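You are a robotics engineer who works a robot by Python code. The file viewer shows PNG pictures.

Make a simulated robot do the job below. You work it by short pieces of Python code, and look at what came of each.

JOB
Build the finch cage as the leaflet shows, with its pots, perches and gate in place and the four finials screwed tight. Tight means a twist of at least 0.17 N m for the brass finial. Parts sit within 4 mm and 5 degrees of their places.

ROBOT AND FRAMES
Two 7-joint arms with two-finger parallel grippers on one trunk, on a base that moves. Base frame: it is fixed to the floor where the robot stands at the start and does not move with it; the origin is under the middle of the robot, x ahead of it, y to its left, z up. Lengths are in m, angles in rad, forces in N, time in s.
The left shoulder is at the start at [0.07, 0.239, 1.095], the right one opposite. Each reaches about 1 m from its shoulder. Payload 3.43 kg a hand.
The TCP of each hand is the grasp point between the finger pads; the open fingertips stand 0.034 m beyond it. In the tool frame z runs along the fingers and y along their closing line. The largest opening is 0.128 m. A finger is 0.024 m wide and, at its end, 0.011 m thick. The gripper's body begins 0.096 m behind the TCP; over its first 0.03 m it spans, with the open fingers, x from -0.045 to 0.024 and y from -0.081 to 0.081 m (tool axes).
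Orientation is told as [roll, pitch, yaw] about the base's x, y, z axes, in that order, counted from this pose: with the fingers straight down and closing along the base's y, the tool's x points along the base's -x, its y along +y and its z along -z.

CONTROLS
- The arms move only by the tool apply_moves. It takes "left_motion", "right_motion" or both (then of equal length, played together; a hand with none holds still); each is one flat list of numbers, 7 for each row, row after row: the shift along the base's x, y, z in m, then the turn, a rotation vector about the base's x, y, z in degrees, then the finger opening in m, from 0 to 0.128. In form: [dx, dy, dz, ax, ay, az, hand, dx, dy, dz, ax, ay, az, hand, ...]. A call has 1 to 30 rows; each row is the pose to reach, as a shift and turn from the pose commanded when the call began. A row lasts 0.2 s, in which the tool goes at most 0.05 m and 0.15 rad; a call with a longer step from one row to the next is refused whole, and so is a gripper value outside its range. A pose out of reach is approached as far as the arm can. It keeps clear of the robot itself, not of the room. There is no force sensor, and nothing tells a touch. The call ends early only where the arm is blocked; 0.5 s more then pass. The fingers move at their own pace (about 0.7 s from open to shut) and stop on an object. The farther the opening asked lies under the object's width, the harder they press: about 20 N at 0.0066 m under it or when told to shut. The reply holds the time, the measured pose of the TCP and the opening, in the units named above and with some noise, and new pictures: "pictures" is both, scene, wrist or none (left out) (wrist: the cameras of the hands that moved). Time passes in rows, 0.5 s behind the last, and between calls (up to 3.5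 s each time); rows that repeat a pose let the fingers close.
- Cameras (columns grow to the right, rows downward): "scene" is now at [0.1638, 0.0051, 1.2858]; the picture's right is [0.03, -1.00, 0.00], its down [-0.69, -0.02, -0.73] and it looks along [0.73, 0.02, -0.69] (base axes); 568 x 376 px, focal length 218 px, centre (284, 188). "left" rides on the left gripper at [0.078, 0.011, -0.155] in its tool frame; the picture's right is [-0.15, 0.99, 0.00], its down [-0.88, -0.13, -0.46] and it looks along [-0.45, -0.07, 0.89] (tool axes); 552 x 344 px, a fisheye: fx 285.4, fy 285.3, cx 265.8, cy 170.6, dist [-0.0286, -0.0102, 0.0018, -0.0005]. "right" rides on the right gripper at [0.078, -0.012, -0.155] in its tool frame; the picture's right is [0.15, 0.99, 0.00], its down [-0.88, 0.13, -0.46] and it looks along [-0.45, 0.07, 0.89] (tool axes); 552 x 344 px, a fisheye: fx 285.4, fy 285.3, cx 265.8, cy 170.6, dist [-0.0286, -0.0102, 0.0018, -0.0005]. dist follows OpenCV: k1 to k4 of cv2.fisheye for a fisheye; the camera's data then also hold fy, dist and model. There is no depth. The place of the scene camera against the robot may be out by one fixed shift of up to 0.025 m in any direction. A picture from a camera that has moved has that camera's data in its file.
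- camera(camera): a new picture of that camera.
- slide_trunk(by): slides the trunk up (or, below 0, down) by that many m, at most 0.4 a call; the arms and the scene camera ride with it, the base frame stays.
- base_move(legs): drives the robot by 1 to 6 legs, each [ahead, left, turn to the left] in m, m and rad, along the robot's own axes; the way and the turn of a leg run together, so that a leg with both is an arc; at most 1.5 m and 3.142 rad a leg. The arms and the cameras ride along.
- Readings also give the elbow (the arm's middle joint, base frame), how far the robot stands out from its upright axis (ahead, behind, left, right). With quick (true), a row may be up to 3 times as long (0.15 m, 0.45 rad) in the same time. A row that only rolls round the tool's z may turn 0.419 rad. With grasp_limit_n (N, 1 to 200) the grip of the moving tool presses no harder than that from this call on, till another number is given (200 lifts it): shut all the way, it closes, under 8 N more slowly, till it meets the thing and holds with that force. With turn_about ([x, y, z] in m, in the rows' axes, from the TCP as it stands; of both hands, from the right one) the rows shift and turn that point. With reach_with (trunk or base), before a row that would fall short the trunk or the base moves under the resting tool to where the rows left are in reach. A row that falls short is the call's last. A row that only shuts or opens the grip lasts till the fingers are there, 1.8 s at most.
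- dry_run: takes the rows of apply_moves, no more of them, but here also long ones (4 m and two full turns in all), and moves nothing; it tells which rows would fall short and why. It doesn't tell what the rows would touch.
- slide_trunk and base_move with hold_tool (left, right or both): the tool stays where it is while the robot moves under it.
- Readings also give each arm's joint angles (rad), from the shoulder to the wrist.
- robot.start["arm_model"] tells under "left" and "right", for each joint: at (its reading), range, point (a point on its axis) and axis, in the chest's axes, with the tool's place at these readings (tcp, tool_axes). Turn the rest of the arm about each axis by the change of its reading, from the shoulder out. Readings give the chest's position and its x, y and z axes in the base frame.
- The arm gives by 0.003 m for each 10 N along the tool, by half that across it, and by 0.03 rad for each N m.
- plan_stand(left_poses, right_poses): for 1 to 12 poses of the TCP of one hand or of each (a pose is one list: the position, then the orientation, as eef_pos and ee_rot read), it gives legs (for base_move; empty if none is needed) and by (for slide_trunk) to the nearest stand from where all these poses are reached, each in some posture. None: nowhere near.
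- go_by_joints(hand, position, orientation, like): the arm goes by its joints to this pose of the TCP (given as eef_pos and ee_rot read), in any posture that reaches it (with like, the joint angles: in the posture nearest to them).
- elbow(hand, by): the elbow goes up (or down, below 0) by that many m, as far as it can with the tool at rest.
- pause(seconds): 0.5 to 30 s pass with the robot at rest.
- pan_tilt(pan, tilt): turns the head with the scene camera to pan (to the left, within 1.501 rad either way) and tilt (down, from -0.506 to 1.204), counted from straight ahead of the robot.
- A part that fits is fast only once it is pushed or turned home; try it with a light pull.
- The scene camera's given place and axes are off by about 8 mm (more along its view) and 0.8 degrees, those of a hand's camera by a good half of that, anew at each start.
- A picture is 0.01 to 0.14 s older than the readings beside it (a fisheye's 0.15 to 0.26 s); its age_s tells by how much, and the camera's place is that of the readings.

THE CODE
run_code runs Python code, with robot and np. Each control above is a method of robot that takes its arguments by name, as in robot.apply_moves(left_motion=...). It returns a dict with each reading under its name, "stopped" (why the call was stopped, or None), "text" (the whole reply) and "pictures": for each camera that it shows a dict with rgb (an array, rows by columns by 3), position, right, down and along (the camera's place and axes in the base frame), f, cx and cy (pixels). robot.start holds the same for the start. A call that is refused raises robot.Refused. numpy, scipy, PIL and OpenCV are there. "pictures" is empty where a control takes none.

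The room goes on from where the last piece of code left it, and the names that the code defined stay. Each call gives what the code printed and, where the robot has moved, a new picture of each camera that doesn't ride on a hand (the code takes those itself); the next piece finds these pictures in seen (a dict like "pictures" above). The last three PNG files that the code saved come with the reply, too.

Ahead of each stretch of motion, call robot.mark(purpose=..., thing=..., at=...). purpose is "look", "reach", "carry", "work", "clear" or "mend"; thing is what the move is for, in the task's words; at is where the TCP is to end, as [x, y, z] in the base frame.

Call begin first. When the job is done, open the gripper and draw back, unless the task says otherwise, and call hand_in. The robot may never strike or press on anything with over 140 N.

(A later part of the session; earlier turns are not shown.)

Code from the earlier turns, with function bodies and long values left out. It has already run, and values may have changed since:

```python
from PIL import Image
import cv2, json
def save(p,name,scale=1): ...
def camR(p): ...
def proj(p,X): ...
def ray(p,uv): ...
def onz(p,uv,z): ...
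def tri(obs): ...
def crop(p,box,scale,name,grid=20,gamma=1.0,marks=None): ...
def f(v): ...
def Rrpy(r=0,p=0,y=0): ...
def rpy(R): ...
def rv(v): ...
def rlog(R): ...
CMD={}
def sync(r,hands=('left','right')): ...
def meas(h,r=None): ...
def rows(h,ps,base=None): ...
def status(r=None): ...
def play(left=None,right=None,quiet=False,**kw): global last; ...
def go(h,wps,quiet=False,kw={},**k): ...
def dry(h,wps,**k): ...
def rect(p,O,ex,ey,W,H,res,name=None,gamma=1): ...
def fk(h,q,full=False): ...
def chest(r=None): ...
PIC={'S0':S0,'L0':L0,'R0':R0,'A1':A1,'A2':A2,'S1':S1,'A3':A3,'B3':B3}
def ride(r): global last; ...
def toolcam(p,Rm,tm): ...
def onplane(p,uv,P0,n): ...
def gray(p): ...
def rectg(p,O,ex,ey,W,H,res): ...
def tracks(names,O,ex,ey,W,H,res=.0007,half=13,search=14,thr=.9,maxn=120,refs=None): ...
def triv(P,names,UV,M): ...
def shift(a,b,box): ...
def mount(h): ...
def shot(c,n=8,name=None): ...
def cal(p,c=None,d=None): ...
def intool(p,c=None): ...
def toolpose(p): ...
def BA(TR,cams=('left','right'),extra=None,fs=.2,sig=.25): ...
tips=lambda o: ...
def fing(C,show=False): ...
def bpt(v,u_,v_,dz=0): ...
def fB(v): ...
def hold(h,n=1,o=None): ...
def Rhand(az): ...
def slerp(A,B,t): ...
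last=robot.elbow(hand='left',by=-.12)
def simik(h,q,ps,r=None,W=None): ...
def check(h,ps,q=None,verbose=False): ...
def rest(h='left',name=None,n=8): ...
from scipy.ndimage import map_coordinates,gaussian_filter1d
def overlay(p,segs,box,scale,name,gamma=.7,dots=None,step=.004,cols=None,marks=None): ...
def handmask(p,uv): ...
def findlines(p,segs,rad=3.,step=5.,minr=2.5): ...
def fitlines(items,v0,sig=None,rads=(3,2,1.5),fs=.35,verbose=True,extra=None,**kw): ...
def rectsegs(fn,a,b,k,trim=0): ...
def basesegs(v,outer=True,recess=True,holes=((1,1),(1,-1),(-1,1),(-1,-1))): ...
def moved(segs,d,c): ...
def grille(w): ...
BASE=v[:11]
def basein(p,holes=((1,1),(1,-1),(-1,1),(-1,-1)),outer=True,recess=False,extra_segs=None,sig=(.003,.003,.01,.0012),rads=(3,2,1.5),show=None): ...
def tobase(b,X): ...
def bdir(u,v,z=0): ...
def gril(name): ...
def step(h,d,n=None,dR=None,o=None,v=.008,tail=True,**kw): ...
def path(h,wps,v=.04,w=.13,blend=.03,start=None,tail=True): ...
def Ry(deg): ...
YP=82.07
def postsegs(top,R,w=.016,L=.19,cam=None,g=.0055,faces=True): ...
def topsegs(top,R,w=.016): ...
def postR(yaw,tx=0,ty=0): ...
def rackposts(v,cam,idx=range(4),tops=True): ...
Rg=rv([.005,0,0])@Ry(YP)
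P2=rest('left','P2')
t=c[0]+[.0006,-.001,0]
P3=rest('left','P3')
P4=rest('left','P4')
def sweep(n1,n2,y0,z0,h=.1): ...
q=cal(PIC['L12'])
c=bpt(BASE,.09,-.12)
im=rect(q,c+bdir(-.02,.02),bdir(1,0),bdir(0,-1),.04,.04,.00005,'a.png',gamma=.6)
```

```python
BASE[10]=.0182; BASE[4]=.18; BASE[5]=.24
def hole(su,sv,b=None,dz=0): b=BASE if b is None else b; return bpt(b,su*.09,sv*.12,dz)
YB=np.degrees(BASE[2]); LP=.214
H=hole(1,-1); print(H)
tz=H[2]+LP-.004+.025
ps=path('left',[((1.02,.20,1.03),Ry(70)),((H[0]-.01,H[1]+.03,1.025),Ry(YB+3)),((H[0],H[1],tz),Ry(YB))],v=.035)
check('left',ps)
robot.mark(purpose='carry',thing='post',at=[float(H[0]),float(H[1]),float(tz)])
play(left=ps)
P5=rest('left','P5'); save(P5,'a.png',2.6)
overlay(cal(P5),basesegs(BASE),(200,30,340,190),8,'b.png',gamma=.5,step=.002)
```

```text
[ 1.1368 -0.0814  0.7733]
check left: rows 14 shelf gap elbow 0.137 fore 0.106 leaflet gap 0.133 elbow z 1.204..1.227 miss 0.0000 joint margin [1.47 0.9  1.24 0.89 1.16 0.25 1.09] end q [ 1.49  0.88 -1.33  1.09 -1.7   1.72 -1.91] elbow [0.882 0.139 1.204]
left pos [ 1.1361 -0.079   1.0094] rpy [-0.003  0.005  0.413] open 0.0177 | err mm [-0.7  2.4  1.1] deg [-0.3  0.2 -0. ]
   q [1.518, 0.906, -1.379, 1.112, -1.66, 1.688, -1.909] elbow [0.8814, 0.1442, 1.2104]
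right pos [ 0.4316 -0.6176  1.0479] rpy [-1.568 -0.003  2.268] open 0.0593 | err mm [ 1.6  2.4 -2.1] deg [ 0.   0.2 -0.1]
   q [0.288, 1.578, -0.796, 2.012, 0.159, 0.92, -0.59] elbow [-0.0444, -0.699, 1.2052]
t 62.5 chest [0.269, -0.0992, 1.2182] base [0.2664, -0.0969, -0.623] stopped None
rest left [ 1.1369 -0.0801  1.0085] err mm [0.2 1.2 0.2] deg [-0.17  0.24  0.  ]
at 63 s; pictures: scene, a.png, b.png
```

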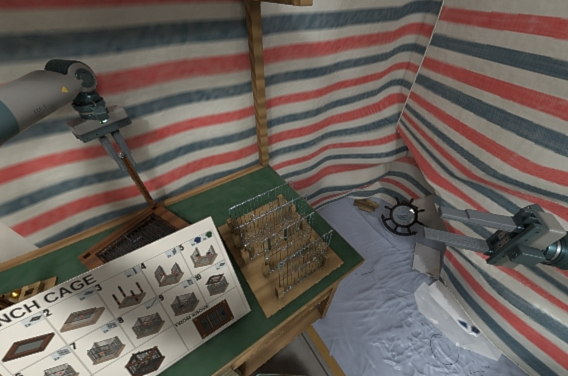

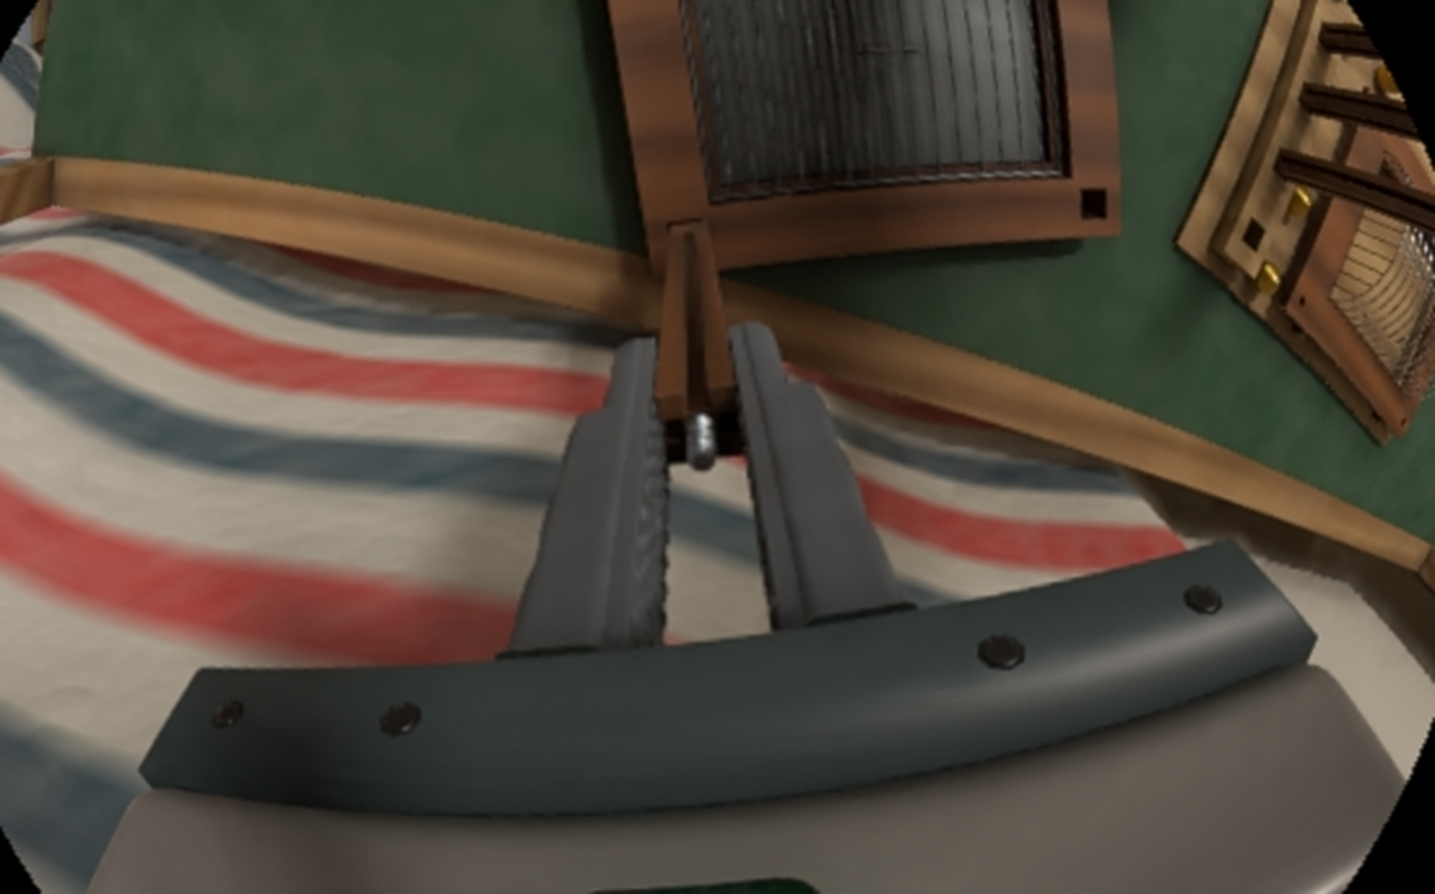

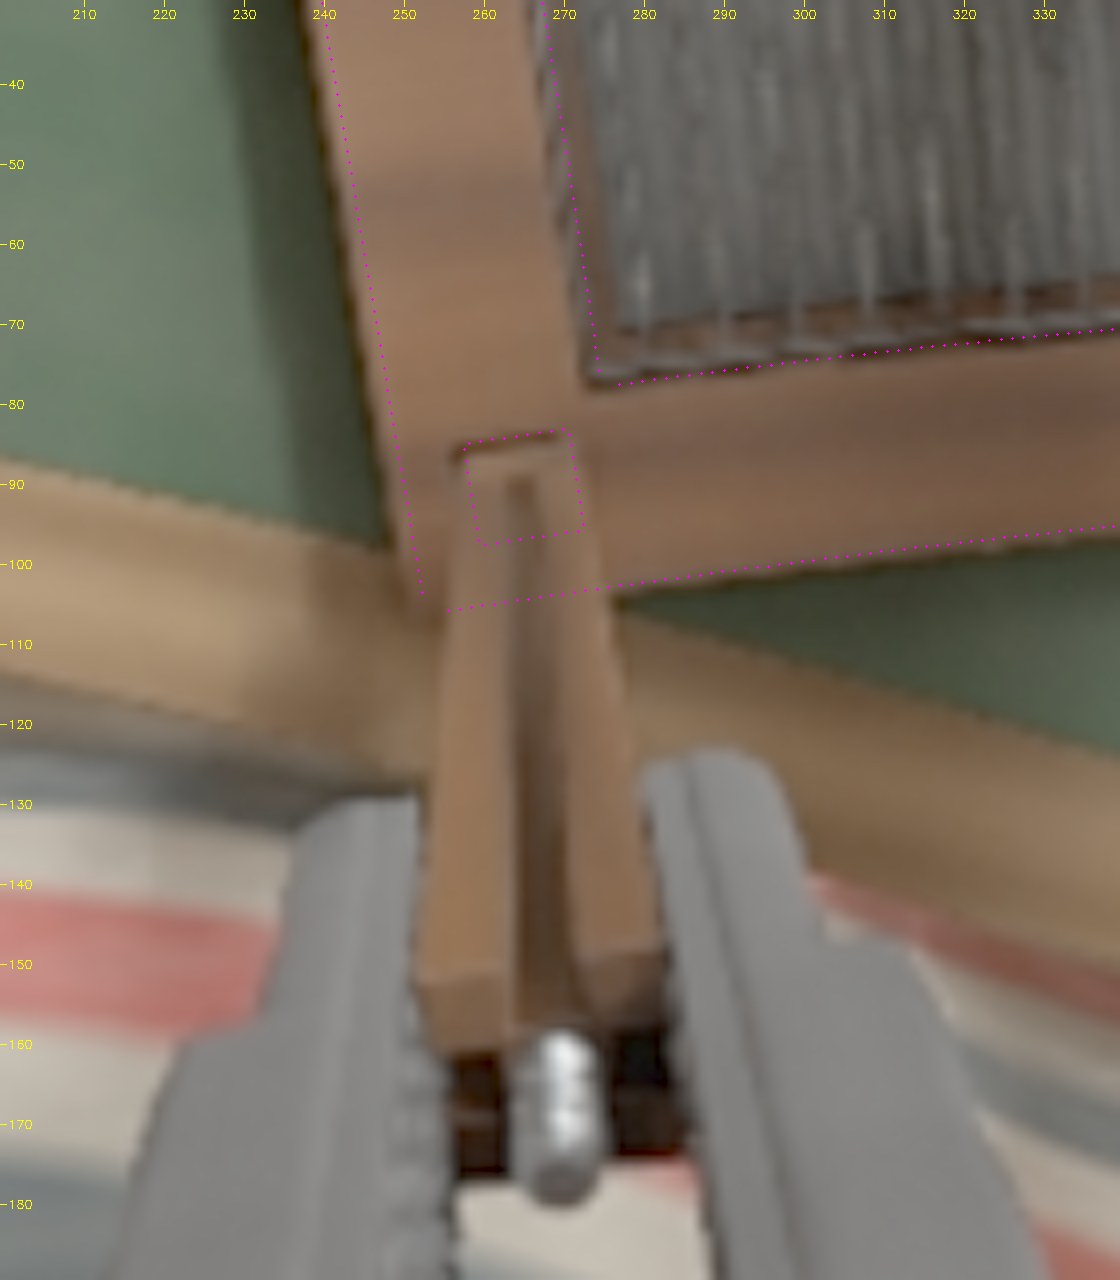

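```python
import inspect
GAM=1.0
def findlines(p,segs,rad=3.,step=5.,minr=1.5,mask=True,occl=None):
    img=p['f32'] if 'f32' in p else p['rgb'].astype(np.float32)
    out=[]; s=np.arange(-rad-3,rad+3.01,.25)
    for i,(a,b,k) in enumerate(segs):
        a,b=np.array(a),np.array(b); Lp=np.linalg.norm(np.diff(proj(p,a+(b-a)*np.linspace(0,1,6)[:,None]),axis=0),axis=1).sum()
        n=max(int(Lp/step),1); ts=(np.arange(n)+.5)/n
        uv=proj(p,a+(b-a)*ts[:,None]); tg=proj(p,a+(b-a)*(ts[:,None]+1e-3))-uv; tg/=np.linalg.norm(tg,axis=1,keepdims=True); nr=tg[:,::-1]*[1,-1]
        ok=handmask(p,uv) if (p['cam']!='scene' and mask) else (uv[:,0]>2)&(uv[:,1]>2)&(uv[:,0]<img.shape[1]-3)&(uv[:,1]<img.shape[0]-3)
        for Hh in (occl or []): ok&=np.array([cv2.pointPolygonTest(Hh,(float(u),float(v)),True)<-2 for u,v in uv])
        hl=min(step,Lp/n*.7)/2
        for j in np.where(ok)[0]:
            Q=uv[j]+s[:,None,None]*nr[j]+np.linspace(-hl,hl,5)[None,:,None]*tg[j]
            pr=np.stack([map_coordinates(img[...,c],[Q[...,1],Q[...,0]],order=1,mode='nearest').mean(1) for c in range(3)],1)
            pr=pr*np.sqrt(128/(pr.mean()+10))
            if k[0]=='e': g=gaussian_filter1d(pr,2.4,axis=0,order=1)*4
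            else: g=gaussian_filter1d(pr,4.4,axis=0,order=2)*16
            if k=='e' : r=np.linalg.norm(g,axis=1)/1.73
            elif k=='e+': r=g.mean(1)
            elif k=='e-': r=-g.mean(1)
            elif k=='r': r=np.abs(g.mean(1))
            elif k=='rb': r=-g.mean(1)
            elif k=='rd': r=g.mean(1)
            m=np.abs(s)<=rad; ii=np.where(m)[0]; im=ii[(r*np.exp(-.5*(s/(rad*1.2))**2))[ii].argmax()]
            while ii[0]<im<ii[-1] and r[im+1]>r[im]: im+=1
            while ii[0]<im<ii[-1] and r[im-1]>r[im]: im-=1
            if im in (ii[0],ii[-1]) or r[im]<minr: continue
            dd=.5*(r[im-1]-r[im+1])/(r[im-1]-2*r[im]+r[im+1]+1e-12)
            out.append((i,ts[j],uv[j]+(s[im]+.25*dd)*nr[j],nr[j],r[im]))
    return out
def hull(p,P): return cv2.convexHull(proj(p,np.array(P)).astype(np.float32))
# post in the tool frame: x,y,z of the top's centre, x,y of the tip's centre, w, groove length, length
def heldpost(w):
    top=w[:3]; L=w[7]; ax=np.array([w[3]-w[0],w[4]-w[1],L]); h=w[5]/2
    f=lambda a,b,z:top+ax*z/L+[a,b,0]; g=.0022; Lg=w[6]
    S=[(f(h,-h,.045),f(h,-h,L),'e'),(f(-h,h,.1),f(-h,h,L),'e') ,(f(h,-h+.002,L),f(h,h-.002,L),'e'),
       (f(h,-h+.001,0),f(h,-g-.001,0),'e'),(f(h,g+.001,0),f(h,h-.001,0),'e'),(f(-h,-h+.001,0),f(-h,-.004,0),'e'),(f(-h,.004,0),f(-h,h-.001,0),'e'),
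       (f(h,-g,.003),f(h,-g,Lg-.02),'e'),(f(h,g,.003),f(h,g,Lg-.02),'e'),(f(h,-.001,Lg),f(h,.001,Lg),'e')]
    return S
w0=np.array([.001,0,-.004,.001,0,.018,.192,.214])
for n in ('P3','P4','P5'):
    w,sd,d=fitlines([(intool(PIC[n]),heldpost)],w0,[.002,.001,.001,.004,.002,.0005,.001,.003],rads=(2,1.5,1.2),mask=False); print(n,w*1000,sd*1000)
    if n=='P4': HP=w; overlay(intool(PIC[n]),heldpost(w),(240,75,300,190),10,'a.png',gamma=.5,step=.003,dots=d[0])
nm=['L3','L4b','L6','L8','L12','P5']
occ=None
items=[(cal(PIC[n]),(lambda v,k=k,c=cal(PIC[n])['position'],n=n:moved(basesegs(v[:11],recess=(n!='L12'),holes=((1,1),) if n=='P5' else ((1,1),(1,-1),(-1,1),(-1,-1))),v[11+6*k:17+6*k],c))) for k,n in enumerate(nm)]
v,sd,dots=fitlines(items,np.r_[BASE,np.zeros(36)],np.r_[[.005,.005,.02,.005],[.002]*7,np.tile([.0006]*3+[.0012]*3,6)])
print(v[:11],np.degrees(v[2]),v[11:].reshape(-1,6)*1000); vB=v
overlay(items[5][0],items[5][1](v),(220,0,450,120),6,'b.png',dots=dots[5],gamma=.5)
```

```text
n [37] med [0.27]
P3 [  1.5955   0.7784  -3.6073   2.2271  -0.2811  17.8155 191.9063 214.0016] [0.47   0.154  0.9473 0.6571 0.2378 0.2243 0.9951 2.9999]
n [42] med [0.23]
P4 [  1.6906   0.6214  -3.7506   1.933   -0.4003  17.4863 191.9415 214.8269] [0.4615 0.1621 0.9444 0.4923 0.2227 0.2019 0.9719 2.4322]
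n [38] med [0.15]
P5 [  1.0253   0.7664  -4.229    1.2212   0.5581  18.5545 191.9179 213.7773] [0.4832 0.1343 0.9571 0.5079 0.1939 0.2618 0.9724 2.4254]
n [160, 151, 134, 140, 96, 121] med [0.1, 0.12, 0.09, 0.09, 0.07, 0.13]
[ 1.0076 -0.0071  0.4113  0.7731  0.1797  0.2396  0.1493  0.2095  0.2193  0.2801  0.0182] 23.564179048039986 [[ 0.1281 -0.2788 -0.4128 -0.3123  0.2402  0.6129]
 [-0.3946  0.0469  0.5533 -0.4272  0.3557  0.7796]
 [-0.1945  0.7817 -0.0307  1.3832  0.4186  1.2208]
 [-0.1905  0.2824 -0.0677  0.453   0.2688  0.8455]
 [ 0.0137  0.6205 -0.3938  0.0905 -0.1622  0.5131]
 [ 0.6525 -1.4468  0.3527 -1.5782 -0.6807 -2.643 ]]
at 63 s; pictures: a.png, b.png
```

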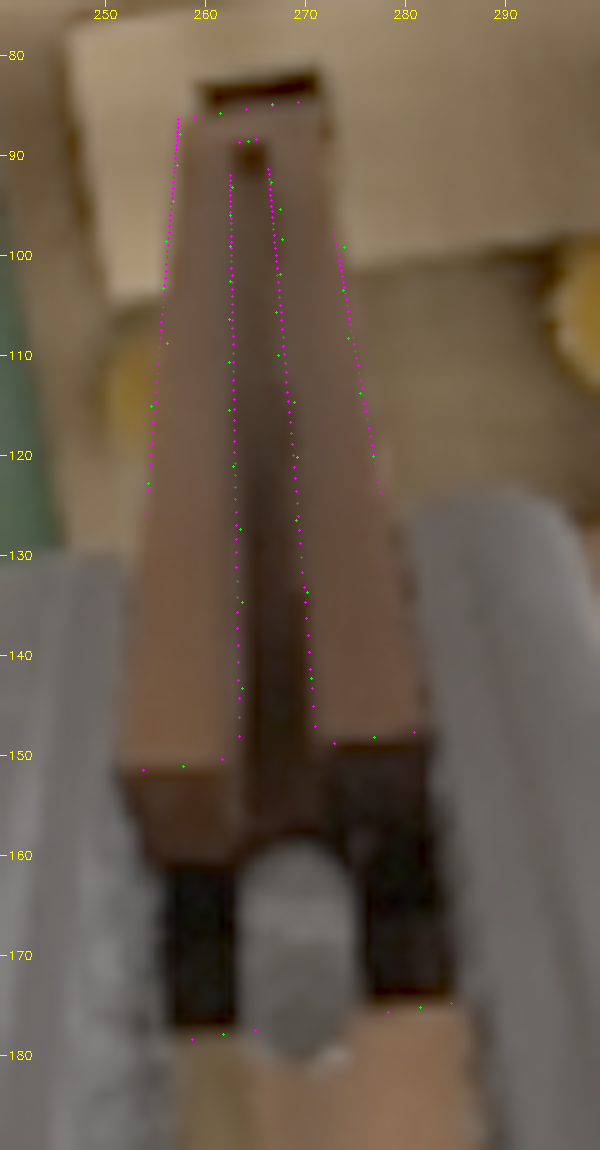

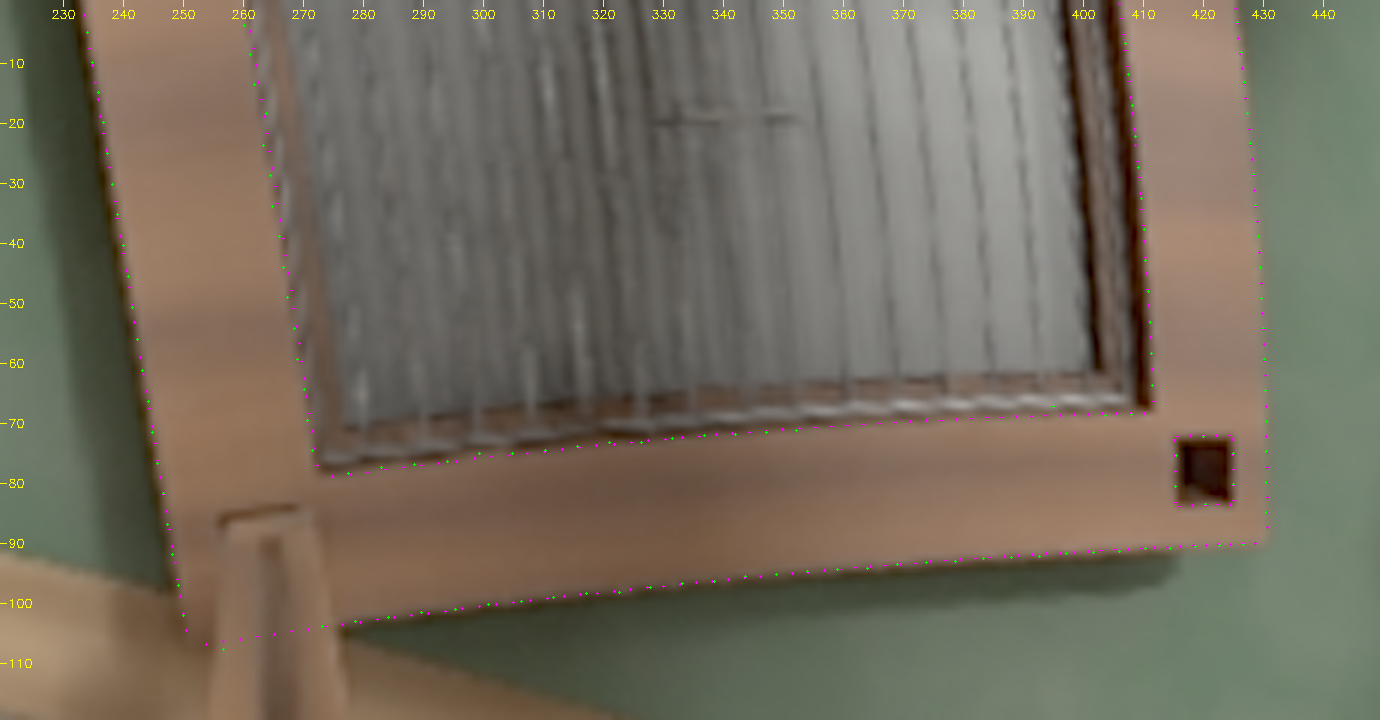

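```python
BASE=vB[:11].copy(); BASE[4:6]=.18,.24
def basein(p,holes=((1,1),(1,-1),(-1,1),(-1,-1)),outer=True,recess=True,occl=None,sig=(.003,.003,.01,.0012),rads=(3,2,1.5),show=None,extra_segs=None):
    q=cal(p); c=q['position']
    def fn(w):
        b=np.r_[w[:4],BASE[4:]]
        return moved(basesegs(b,outer=outer,recess=recess,holes=holes)+(extra_segs(b) if extra_segs else []),np.r_[0,0,0,w[4:6],0],c)
    w,sd,d=fitlines([(q,fn)],np.r_[BASE[:4],0,0],np.r_[sig,.0013,.0013],rads=rads,occl=occl)
    print('base seen d mm/deg',np.round((w[:4]-BASE[:4])*[1e3,1e3,57.3,1e3],2),'tilt mrad',np.round(w[4:]*1e3,1),'sd',np.round(sd[:4]*[1e3,1e3,57.3,1e3],2))
    if show: overlay(q,fn(w),show[0],show[1],show[2],dots=d[0],gamma=.5)
    b=np.r_[w[:4],BASE[4:]]; Rt=rv(np.r_[w[4:6],0])
    return c+Rt@(bpt(b,0,0)-c), Rt@rv([0,0,b[2]])     # origin and axes of the base top
def postmeasure(name,su,sv,hp,holes,show=True):
    p=rest('left',name); P,R=toolpose(p); t=intool(p)
    box=[[hp[0]+(hp[3]-hp[0])*s+a,hp[1]+(hp[4]-hp[1])*s+b,hp[2]+hp[7]*s] for s in (0,1) for a in(-.009,.009) for b in (-.009,.009)]
    O,Rb=basein(p,holes=holes,occl=[hull(t,box)])
    tip=P+R@[hp[3],hp[4],hp[2]+hp[7]]; top=P+R@hp[:3]
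    e=Rb.T@(tip-O)-[su*.09,sv*.12,0]; ax=Rb.T@(top-tip)/hp[7]; x=Rb.T@R[:,0]
    yaw=(np.degrees(np.arctan2(x[1],x[0]))+45)%90-45
    print('tip from hole mm (u,v,z)',np.round(e*1000,2),'lean deg',np.round(np.degrees(ax[:2]),2),'yaw',round(yaw,2))
    if show:
        hs=rectsegs(lambda a,b:O+Rb@[a+su*.09,b+sv*.12,0],.0187,.0187,'e'); ts=rectsegs(lambda a,b:tip+R@[a,b,0],.018,.018,'e')
        u,v_=proj(cal(p),tip).astype(int); bx=(u-30,max(v_-30,0),u+30,max(v_-30,0)+60)
        Image.fromarray(np.hstack([overlay(cal(p),[],bx,12,None,gamma=.5),overlay(cal(p),hs+ts,bx,12,None,gamma=.5,step=.001,cols=[(255,0,255)]*4+[(0,255,255)]*4)])).save('a.png')
    return e,ax,yaw
HP=np.array([.0014,.0007,-.0037,.0017,-.0003,.018,.192,.2145])
e,ax,yaw=postmeasure('P5b',1,-1,HP,((1,1),))
```

```text
rest left [ 1.1369 -0.0801  1.0085] err mm [0.2 1.2 0.2] deg [-0.17  0.24  0.  ]
n [119] med [0.09]
base seen d mm/deg [ 1.18 -1.94 -0.3   0.1 ] tilt mrad [0.1 0. ] sd [0.52 0.51 0.07 0.36]
tip from hole mm (u,v,z) [-3.05  3.46 24.5 ] lean deg [0.36 0.34] yaw 0.41
at 63 s; pictures: a.png
```

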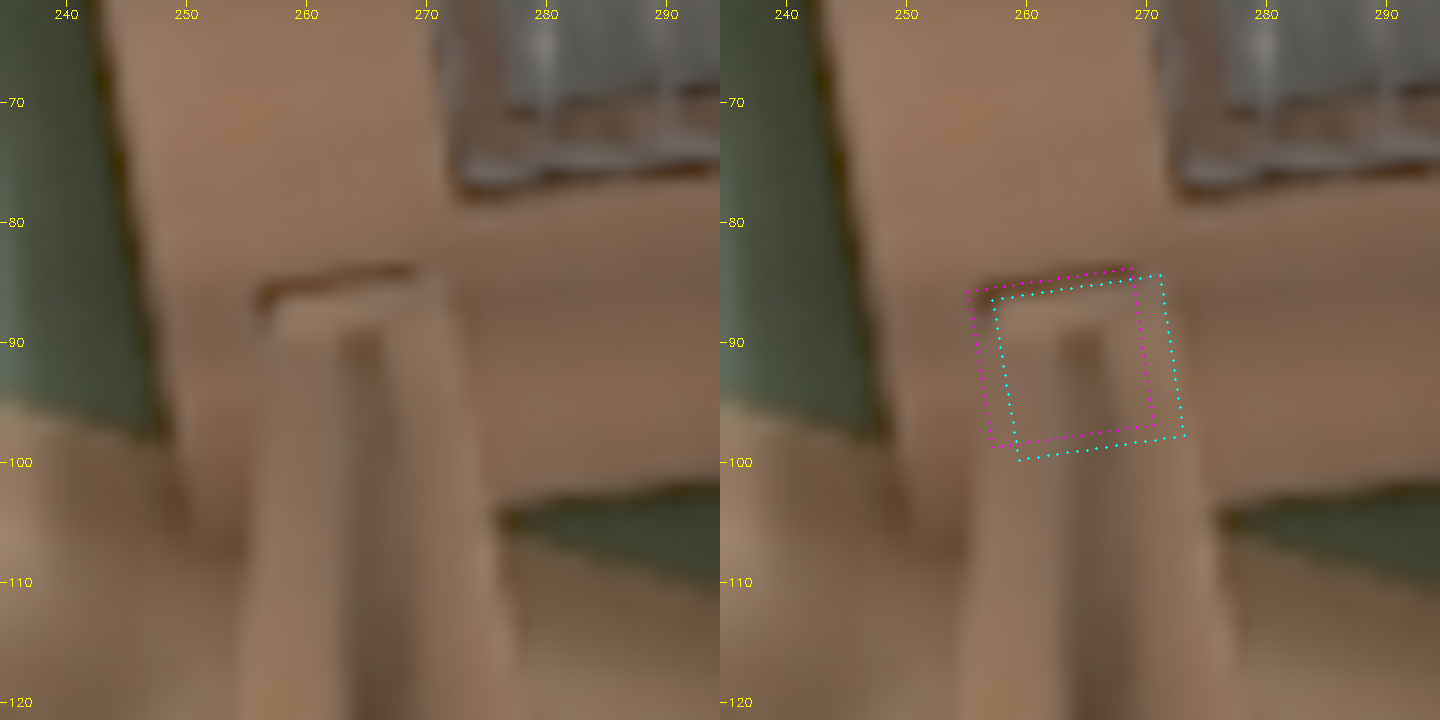

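```python
def tipmove(d,dR,tip,n=None,v=.008,tail=True,**kw):
    """shift the point 'tip' (tool frame) by d while turning by dR about it"""
    c=CMD['left']; T=c[0]+c[1]@tip; d=np.array(d,float); dR=np.array(dR,float)
    n=n or max(1,int(np.ceil(max(np.linalg.norm(d)/v,np.linalg.norm(dR)/.03))))
    ts=list((np.arange(n)+1)/n)
    if tail: ts=[t*(1-.04/n) for t in ts]+[1.]
    ps=[[T+d*t-rv(dR*t)@c[1]@tip,rv(dR*t)@c[1],c[2]] for t in ts]
    r=play(left=ps,quiet=True,**kw); p,R=meas('left')
    print('move ->',p,'err mm',np.round((p-CMD['left'][0])*1000,1),'deg',np.round(np.degrees(rlog(R@CMD['left'][1].T)),2),'open',r['left_opening'],'t',r['time'])
def tipof(hp): return np.array([hp[3],hp[4],hp[2]+hp[7]])
def fixrot(ax,yaw): return bdir(ax[1],-ax[0],-np.radians(yaw))
tipmove(bdir(-e[0],-e[1],.0025-e[2]),fixrot(ax,yaw),tipof(HP))
e,ax,yaw=postmeasure('P6',1,-1,HP,((1,1),))
```

```text
move -> [ 1.1405 -0.0836  0.9884] err mm [0.3 1.4 2.1] deg [-0.24  0.29  0.4 ] open 0.0177 t 63.6
rest left [ 1.1408 -0.0842  0.988 ] err mm [0.6 0.8 1.7] deg [-0.19  0.33  0.39]
n [122] med [0.08]
base seen d mm/deg [ 1.39  0.35  0.16 -0.52] tilt mrad [-0.  -0.1] sd [0.49 0.47 0.06 0.36]
tip from hole mm (u,v,z) [-2.24 -3.2   4.61] lean deg [ 0.1  -0.03] yaw -0.07
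at 64 s; pictures: scene, a.png
```

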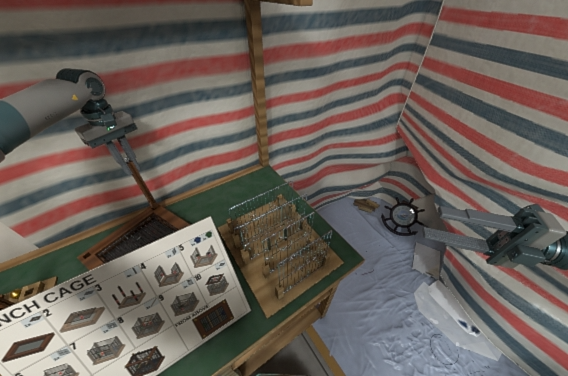

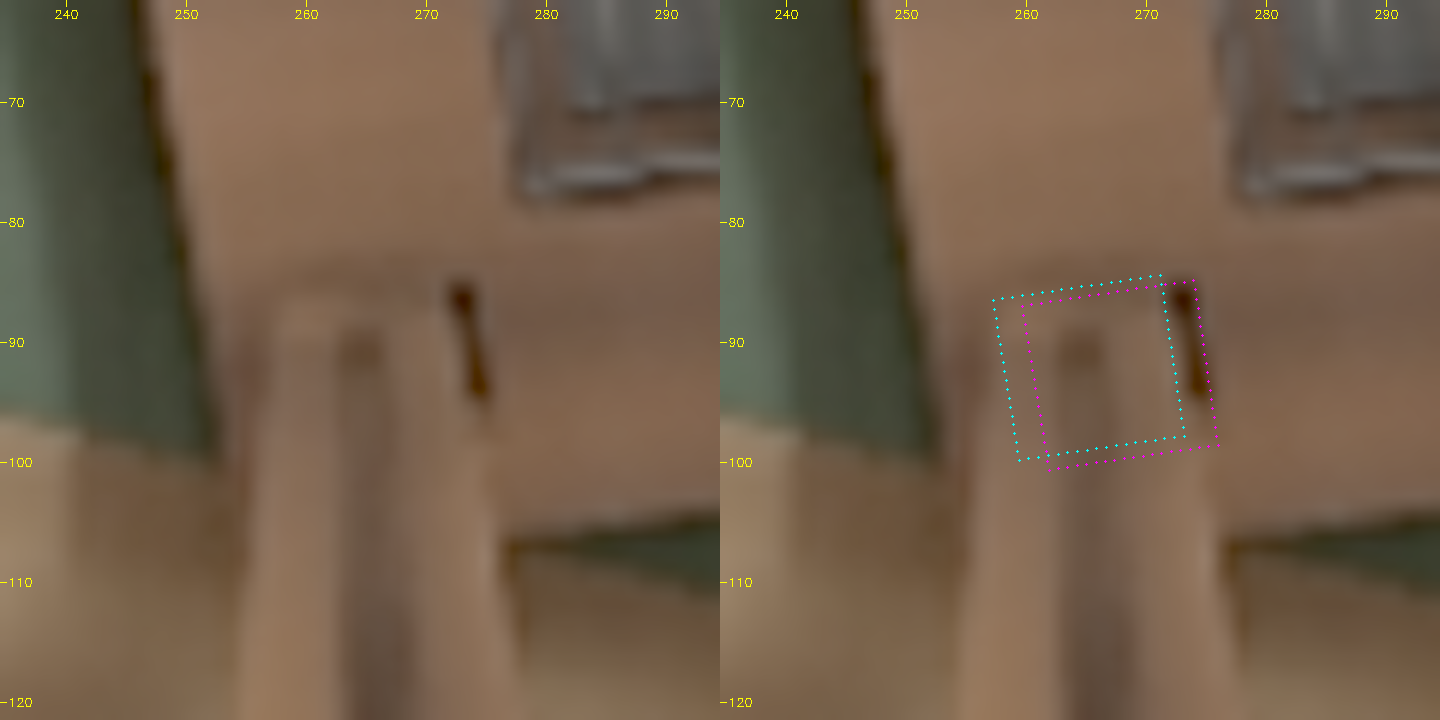

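```python
def settle(s=.5):
    global last
    last=robot.pause(seconds=s); p,R=meas('left'); print('settled',p,'err mm',np.round((p-CMD['left'][0])*1000,1),'deg',np.round(np.degrees(rlog(R@CMD['left'][1].T)),2),'t',last['time'])
settle()
e,ax,yaw=postmeasure('P7',1,-1,HP,((1,1),))
```

```text
settled [ 1.1406 -0.0836  0.9882] err mm [0.4 1.4 1.9] deg [-0.24  0.29  0.4 ] t 64.1
rest left [ 1.1408 -0.0842  0.9878] err mm [0.6 0.8 1.5] deg [-0.19  0.3   0.4 ]
n [128] med [0.08]
base seen d mm/deg [0.35 0.35 0.18 1.68] tilt mrad [0.5 0.2] sd [0.49 0.47 0.06 0.36]
tip from hole mm (u,v,z) [-1.24 -3.86  2.27] lean deg [0.07 0.01] yaw -0.08
at 64 s; pictures: scene, a.png
```

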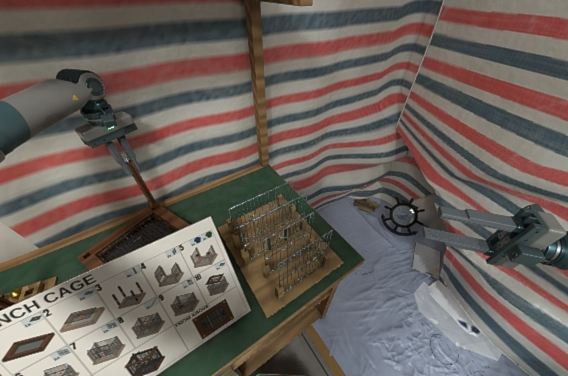

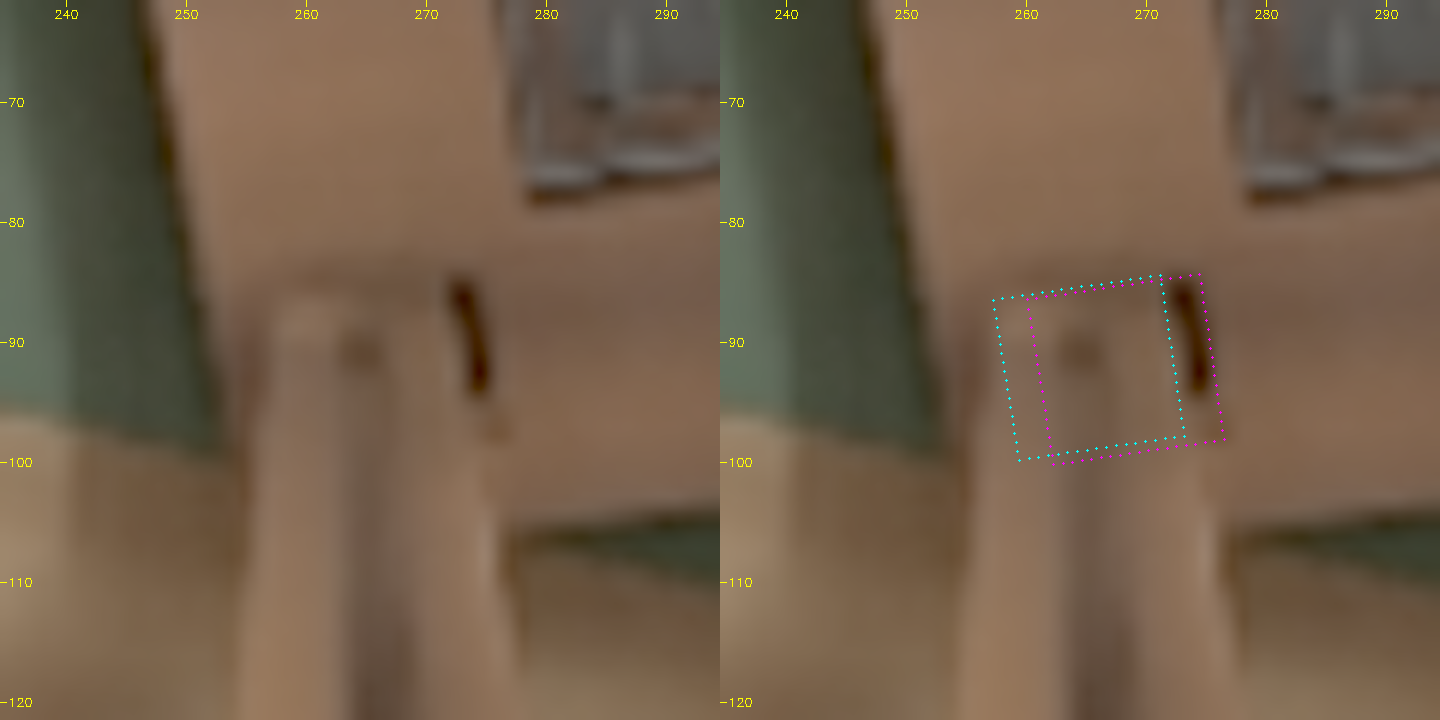

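```python
tipmove(bdir(-e[0],-e[1],0),[0,0,0],tipof(HP),n=1,tail=False); settle()
e,ax,yaw=postmeasure('P8',1,-1,HP,((1,1),))
```

```text
move -> [ 1.1405 -0.0815  0.9876] err mm [ 0.7 -0.5  1.3] deg [-0.24  0.29  0.4 ] open 0.0177 t 64.7
settled [ 1.1404 -0.0813  0.9875] err mm [ 0.6 -0.3  1.2] deg [-0.24  0.29  0.4 ] t 65.2
rest left [ 1.1417 -0.0818  0.9875] err mm [ 1.9 -0.9  1.2] deg [-0.23  0.24  0.36]
n [121] med [0.08]
base seen d mm/deg [ 1.   -0.62  0.16  1.27] tilt mrad [0.3 0. ] sd [0.49 0.48 0.06 0.35]
tip from hole mm (u,v,z) [ 0.57 -1.01  2.35] lean deg [0.03 0.06] yaw -0.1
at 65 s; pictures: scene, a.png
```

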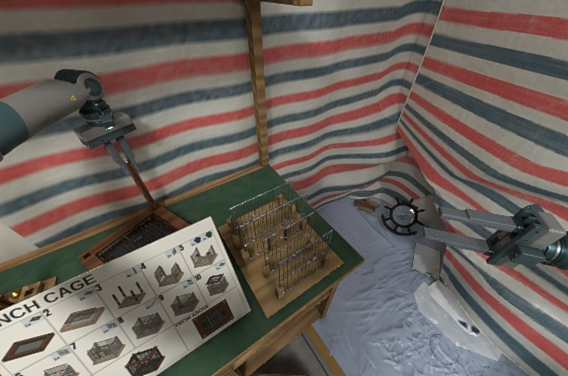

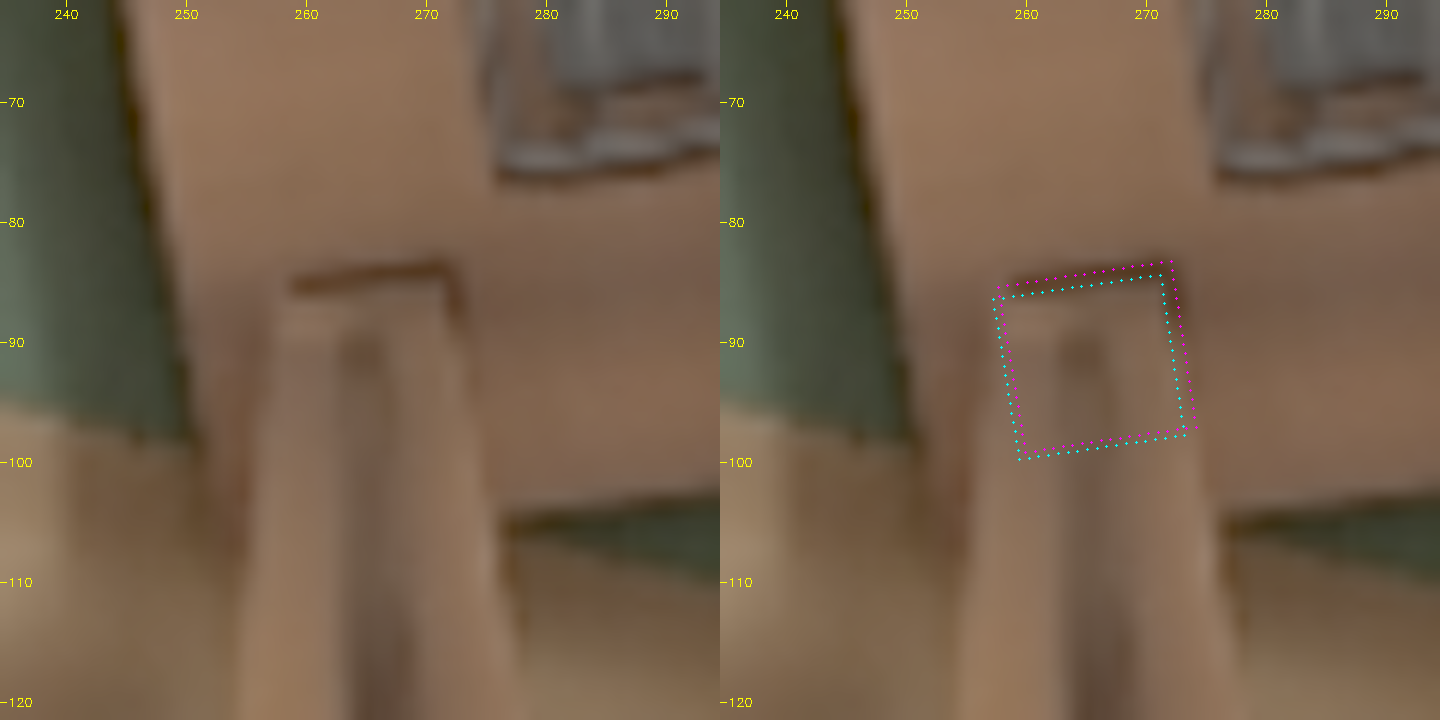

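```python
c=CMD['left']; p1=c[0]+bdir(-.0006,.001,-.0005)
play(left=[[p1+[0,0,-z],c[1],0.] for z in (0,.0015,.0035,.0055)],quiet=True); settle()
e,ax,yaw=postmeasure('P9',1,-1,HP,((1,1),))
```

```text
settled [ 1.1384 -0.0811  0.9818] err mm [-0.4 -0.8  1.5] deg [-0.15  0.08 -0.06] t 67.2
rest left [ 1.138  -0.0807  0.9813] err mm [-0.8 -0.4  1. ] deg [-0.19  0.12 -0.13]
n [123] med [0.1]
base seen d mm/deg [-0.83 -0.1   0.11  0.2 ] tilt mrad [0.2 0.2] sd [0.49 0.47 0.06 0.35]
tip from hole mm (u,v,z) [-0.27  0.37 -2.79] lean deg [-0.1   0.07] yaw -0.54
at 67 s; pictures: scene, a.png
```

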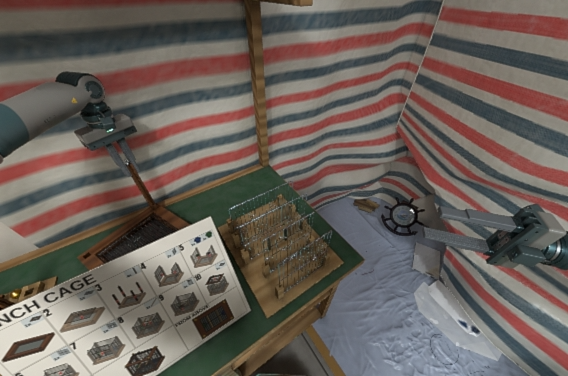

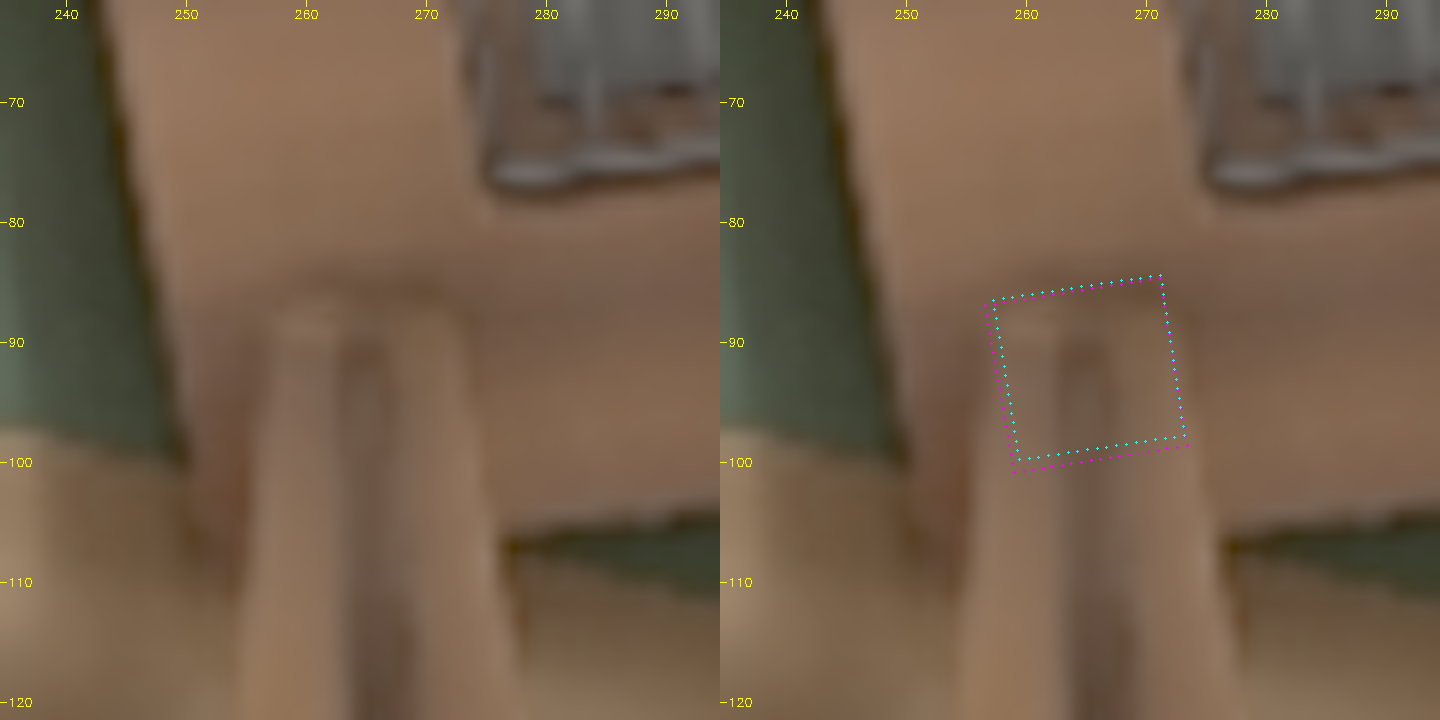

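```python
robot.mark(purpose='work',thing='post',at=[1.139,-.081,.958])
step('left',[0,0,-.008],n=2,tail=False)
if last['left_eef_pos'][2]-CMD['left'][0][2]<.0035:
    step('left',[0,0,-.012],n=3,tail=False)
settle()
e,ax,yaw=postmeasure('P10',1,-1,HP,((1,1),))
print(shift(PIC['P9'],PIC['P10'],(255,140,285,182)))
```

```text
step -> [ 1.1387 -0.0811  0.9735] err mm [-0.1 -0.8  1.2] deg [-0.15  0.08 -0.06] open 0.0177 elbow [0.8819, 0.142, 1.1943] t 67.9
step -> [ 1.1394 -0.081   0.9608] err mm [ 0.6 -0.7  0.5] deg [-0.52 -0.08 -0.  ] open 0.0177 elbow [0.8831, 0.1454, 1.1884] t 69.5
settled [ 1.1395 -0.0805  0.9608] err mm [ 0.7 -0.2  0.5] deg [-0.6  -0.05 -0.  ] t 70.0
rest left [ 1.1393 -0.0804  0.9607] err mm [ 0.5 -0.1  0.4] deg [-0.62 -0.03 -0.05]
n [135] med [0.1]
base seen d mm/deg [ 0.55 -1.15  0.19  0.57] tilt mrad [-0.2  0. ] sd [0.46 0.45 0.06 0.33]
tip from hole mm (u,v,z) [ -0.1   -0.02 -23.71] lean deg [-0.06  0.51] yaw -0.54
[0.021  0.1407]
at 70 s; pictures: scene, a.png
```

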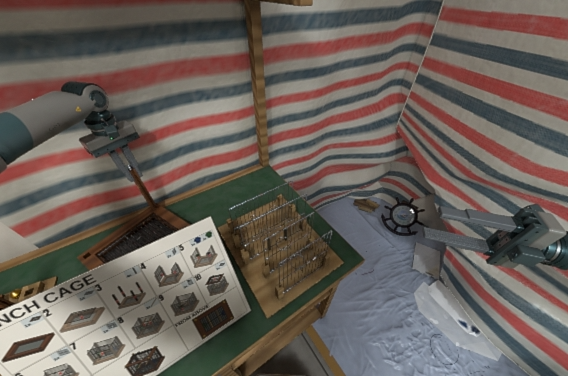

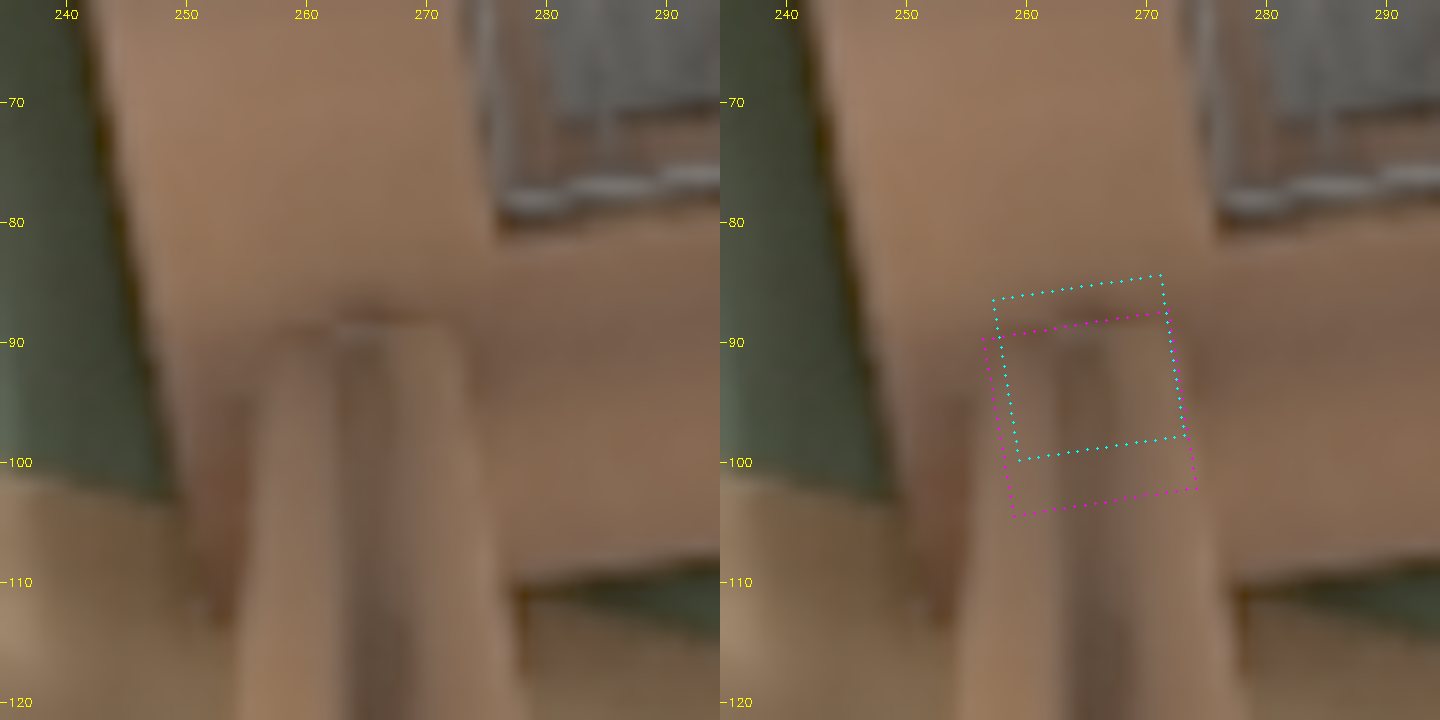

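```python
step('left',bdir(0,-.001,-.007),n=3,tail=False); settle()
e,ax,yaw=postmeasure('P11',1,-1,HP,((1,1),))
print(shift(PIC['P9'],PIC['P11'],(255,140,285,182)))
```

```text
step -> [ 1.1393 -0.0806  0.9607] err mm [0.1 0.6 7.4] deg [-0.37 -0.14 -0.  ] open 0.0177 elbow [0.8812, 0.1469, 1.1906] t 70.8
settled [ 1.1394 -0.0811  0.9607] err mm [0.2 0.1 7.4] deg [-0.21 -0.07 -0.11] t 71.3
rest left [ 1.1388 -0.0798  0.9595] err mm [-0.4  1.4  6.2] deg [-0.23 -0.03 -0.08]
n [132] med [0.1]
base seen d mm/deg [-0.04  0.86  0.13  1.18] tilt mrad [0.3 0. ] sd [0.46 0.44 0.06 0.33]
tip from hole mm (u,v,z) [  0.07  -0.14 -25.57] lean deg [-0.21  0.17] yaw -0.51
[0.045  0.1896]
at 71 s; pictures: scene, a.png
```

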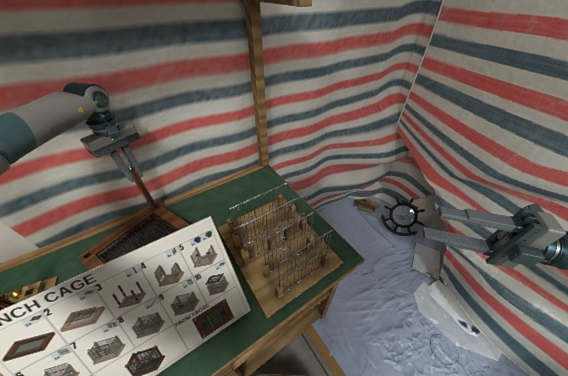

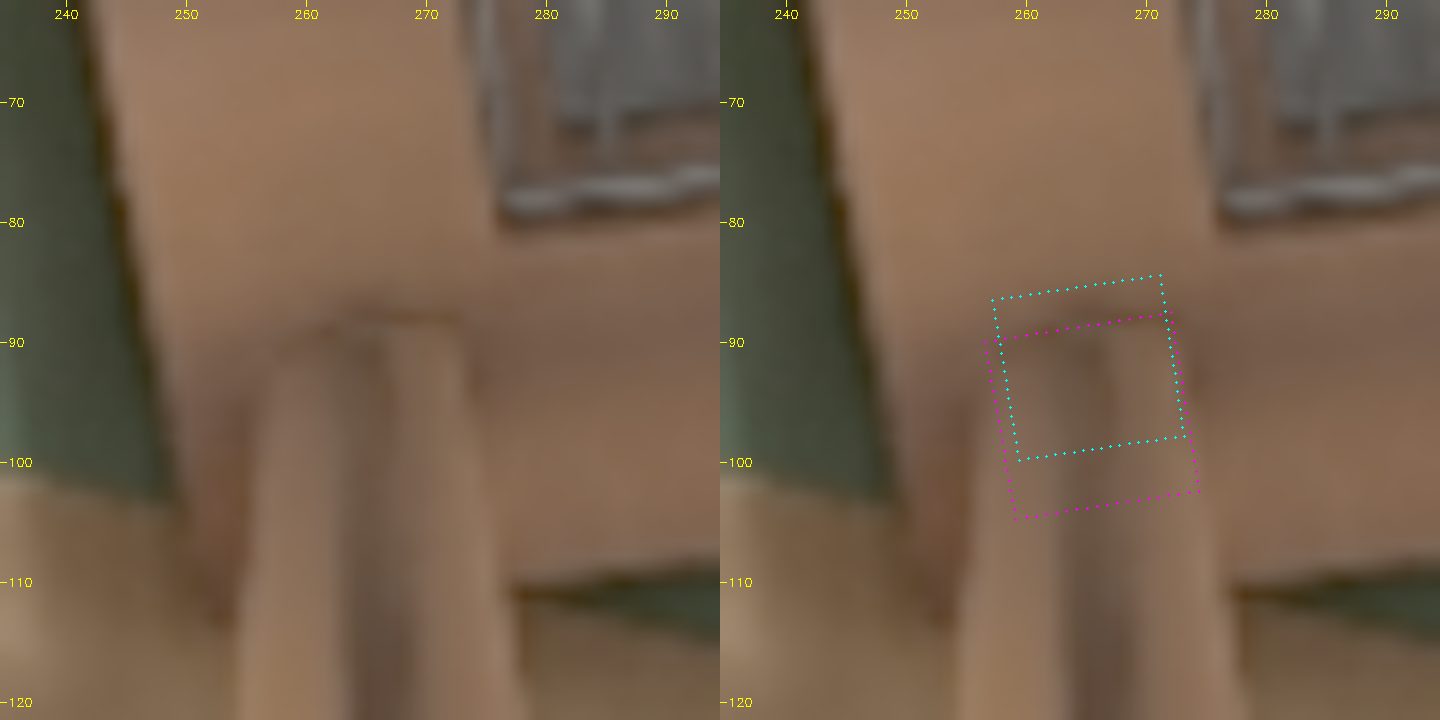

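```python
step('left',[0,0,.0065+.005],n=3,tail=False); settle()
e,ax,yaw=postmeasure('P12',1,-1,HP,((1,1),))
print(shift(PIC['P9'],PIC['P12'],(255,140,285,182)),shift(PIC['P11'],PIC['P12'],(380,40,440,100)),shift(PIC['P11'],PIC['P12'],(460,30,540,110)))
```

```text
step -> [ 1.1391 -0.0803  0.964 ] err mm [-0.1  0.9 -0.8] deg [-0.22 -0.2  -0.06] open 0.0177 elbow [0.882, 0.1439, 1.1923] t 72.4
settled [ 1.1393 -0.0803  0.964 ] err mm [ 0.1  0.9 -0.8] deg [-0.31  0.01 -0.  ] t 72.9
rest left [ 1.1381 -0.0809  0.9638] err mm [-1.1  0.3 -1. ] deg [-0.36 -0.07 -0.07]
n [134] med [0.09]
base seen d mm/deg [-0.48 -0.74  0.13  0.33] tilt mrad [-0.   0.1] sd [0.46 0.45 0.06 0.33]
tip from hole mm (u,v,z) [ -0.01   0.06 -20.39] lean deg [-0.21  0.29] yaw -0.5
[0.0648 0.179 ] [-1.8472 -0.5114] [-1.6793 -0.491 ]
at 73 s; pictures: scene, a.png
```

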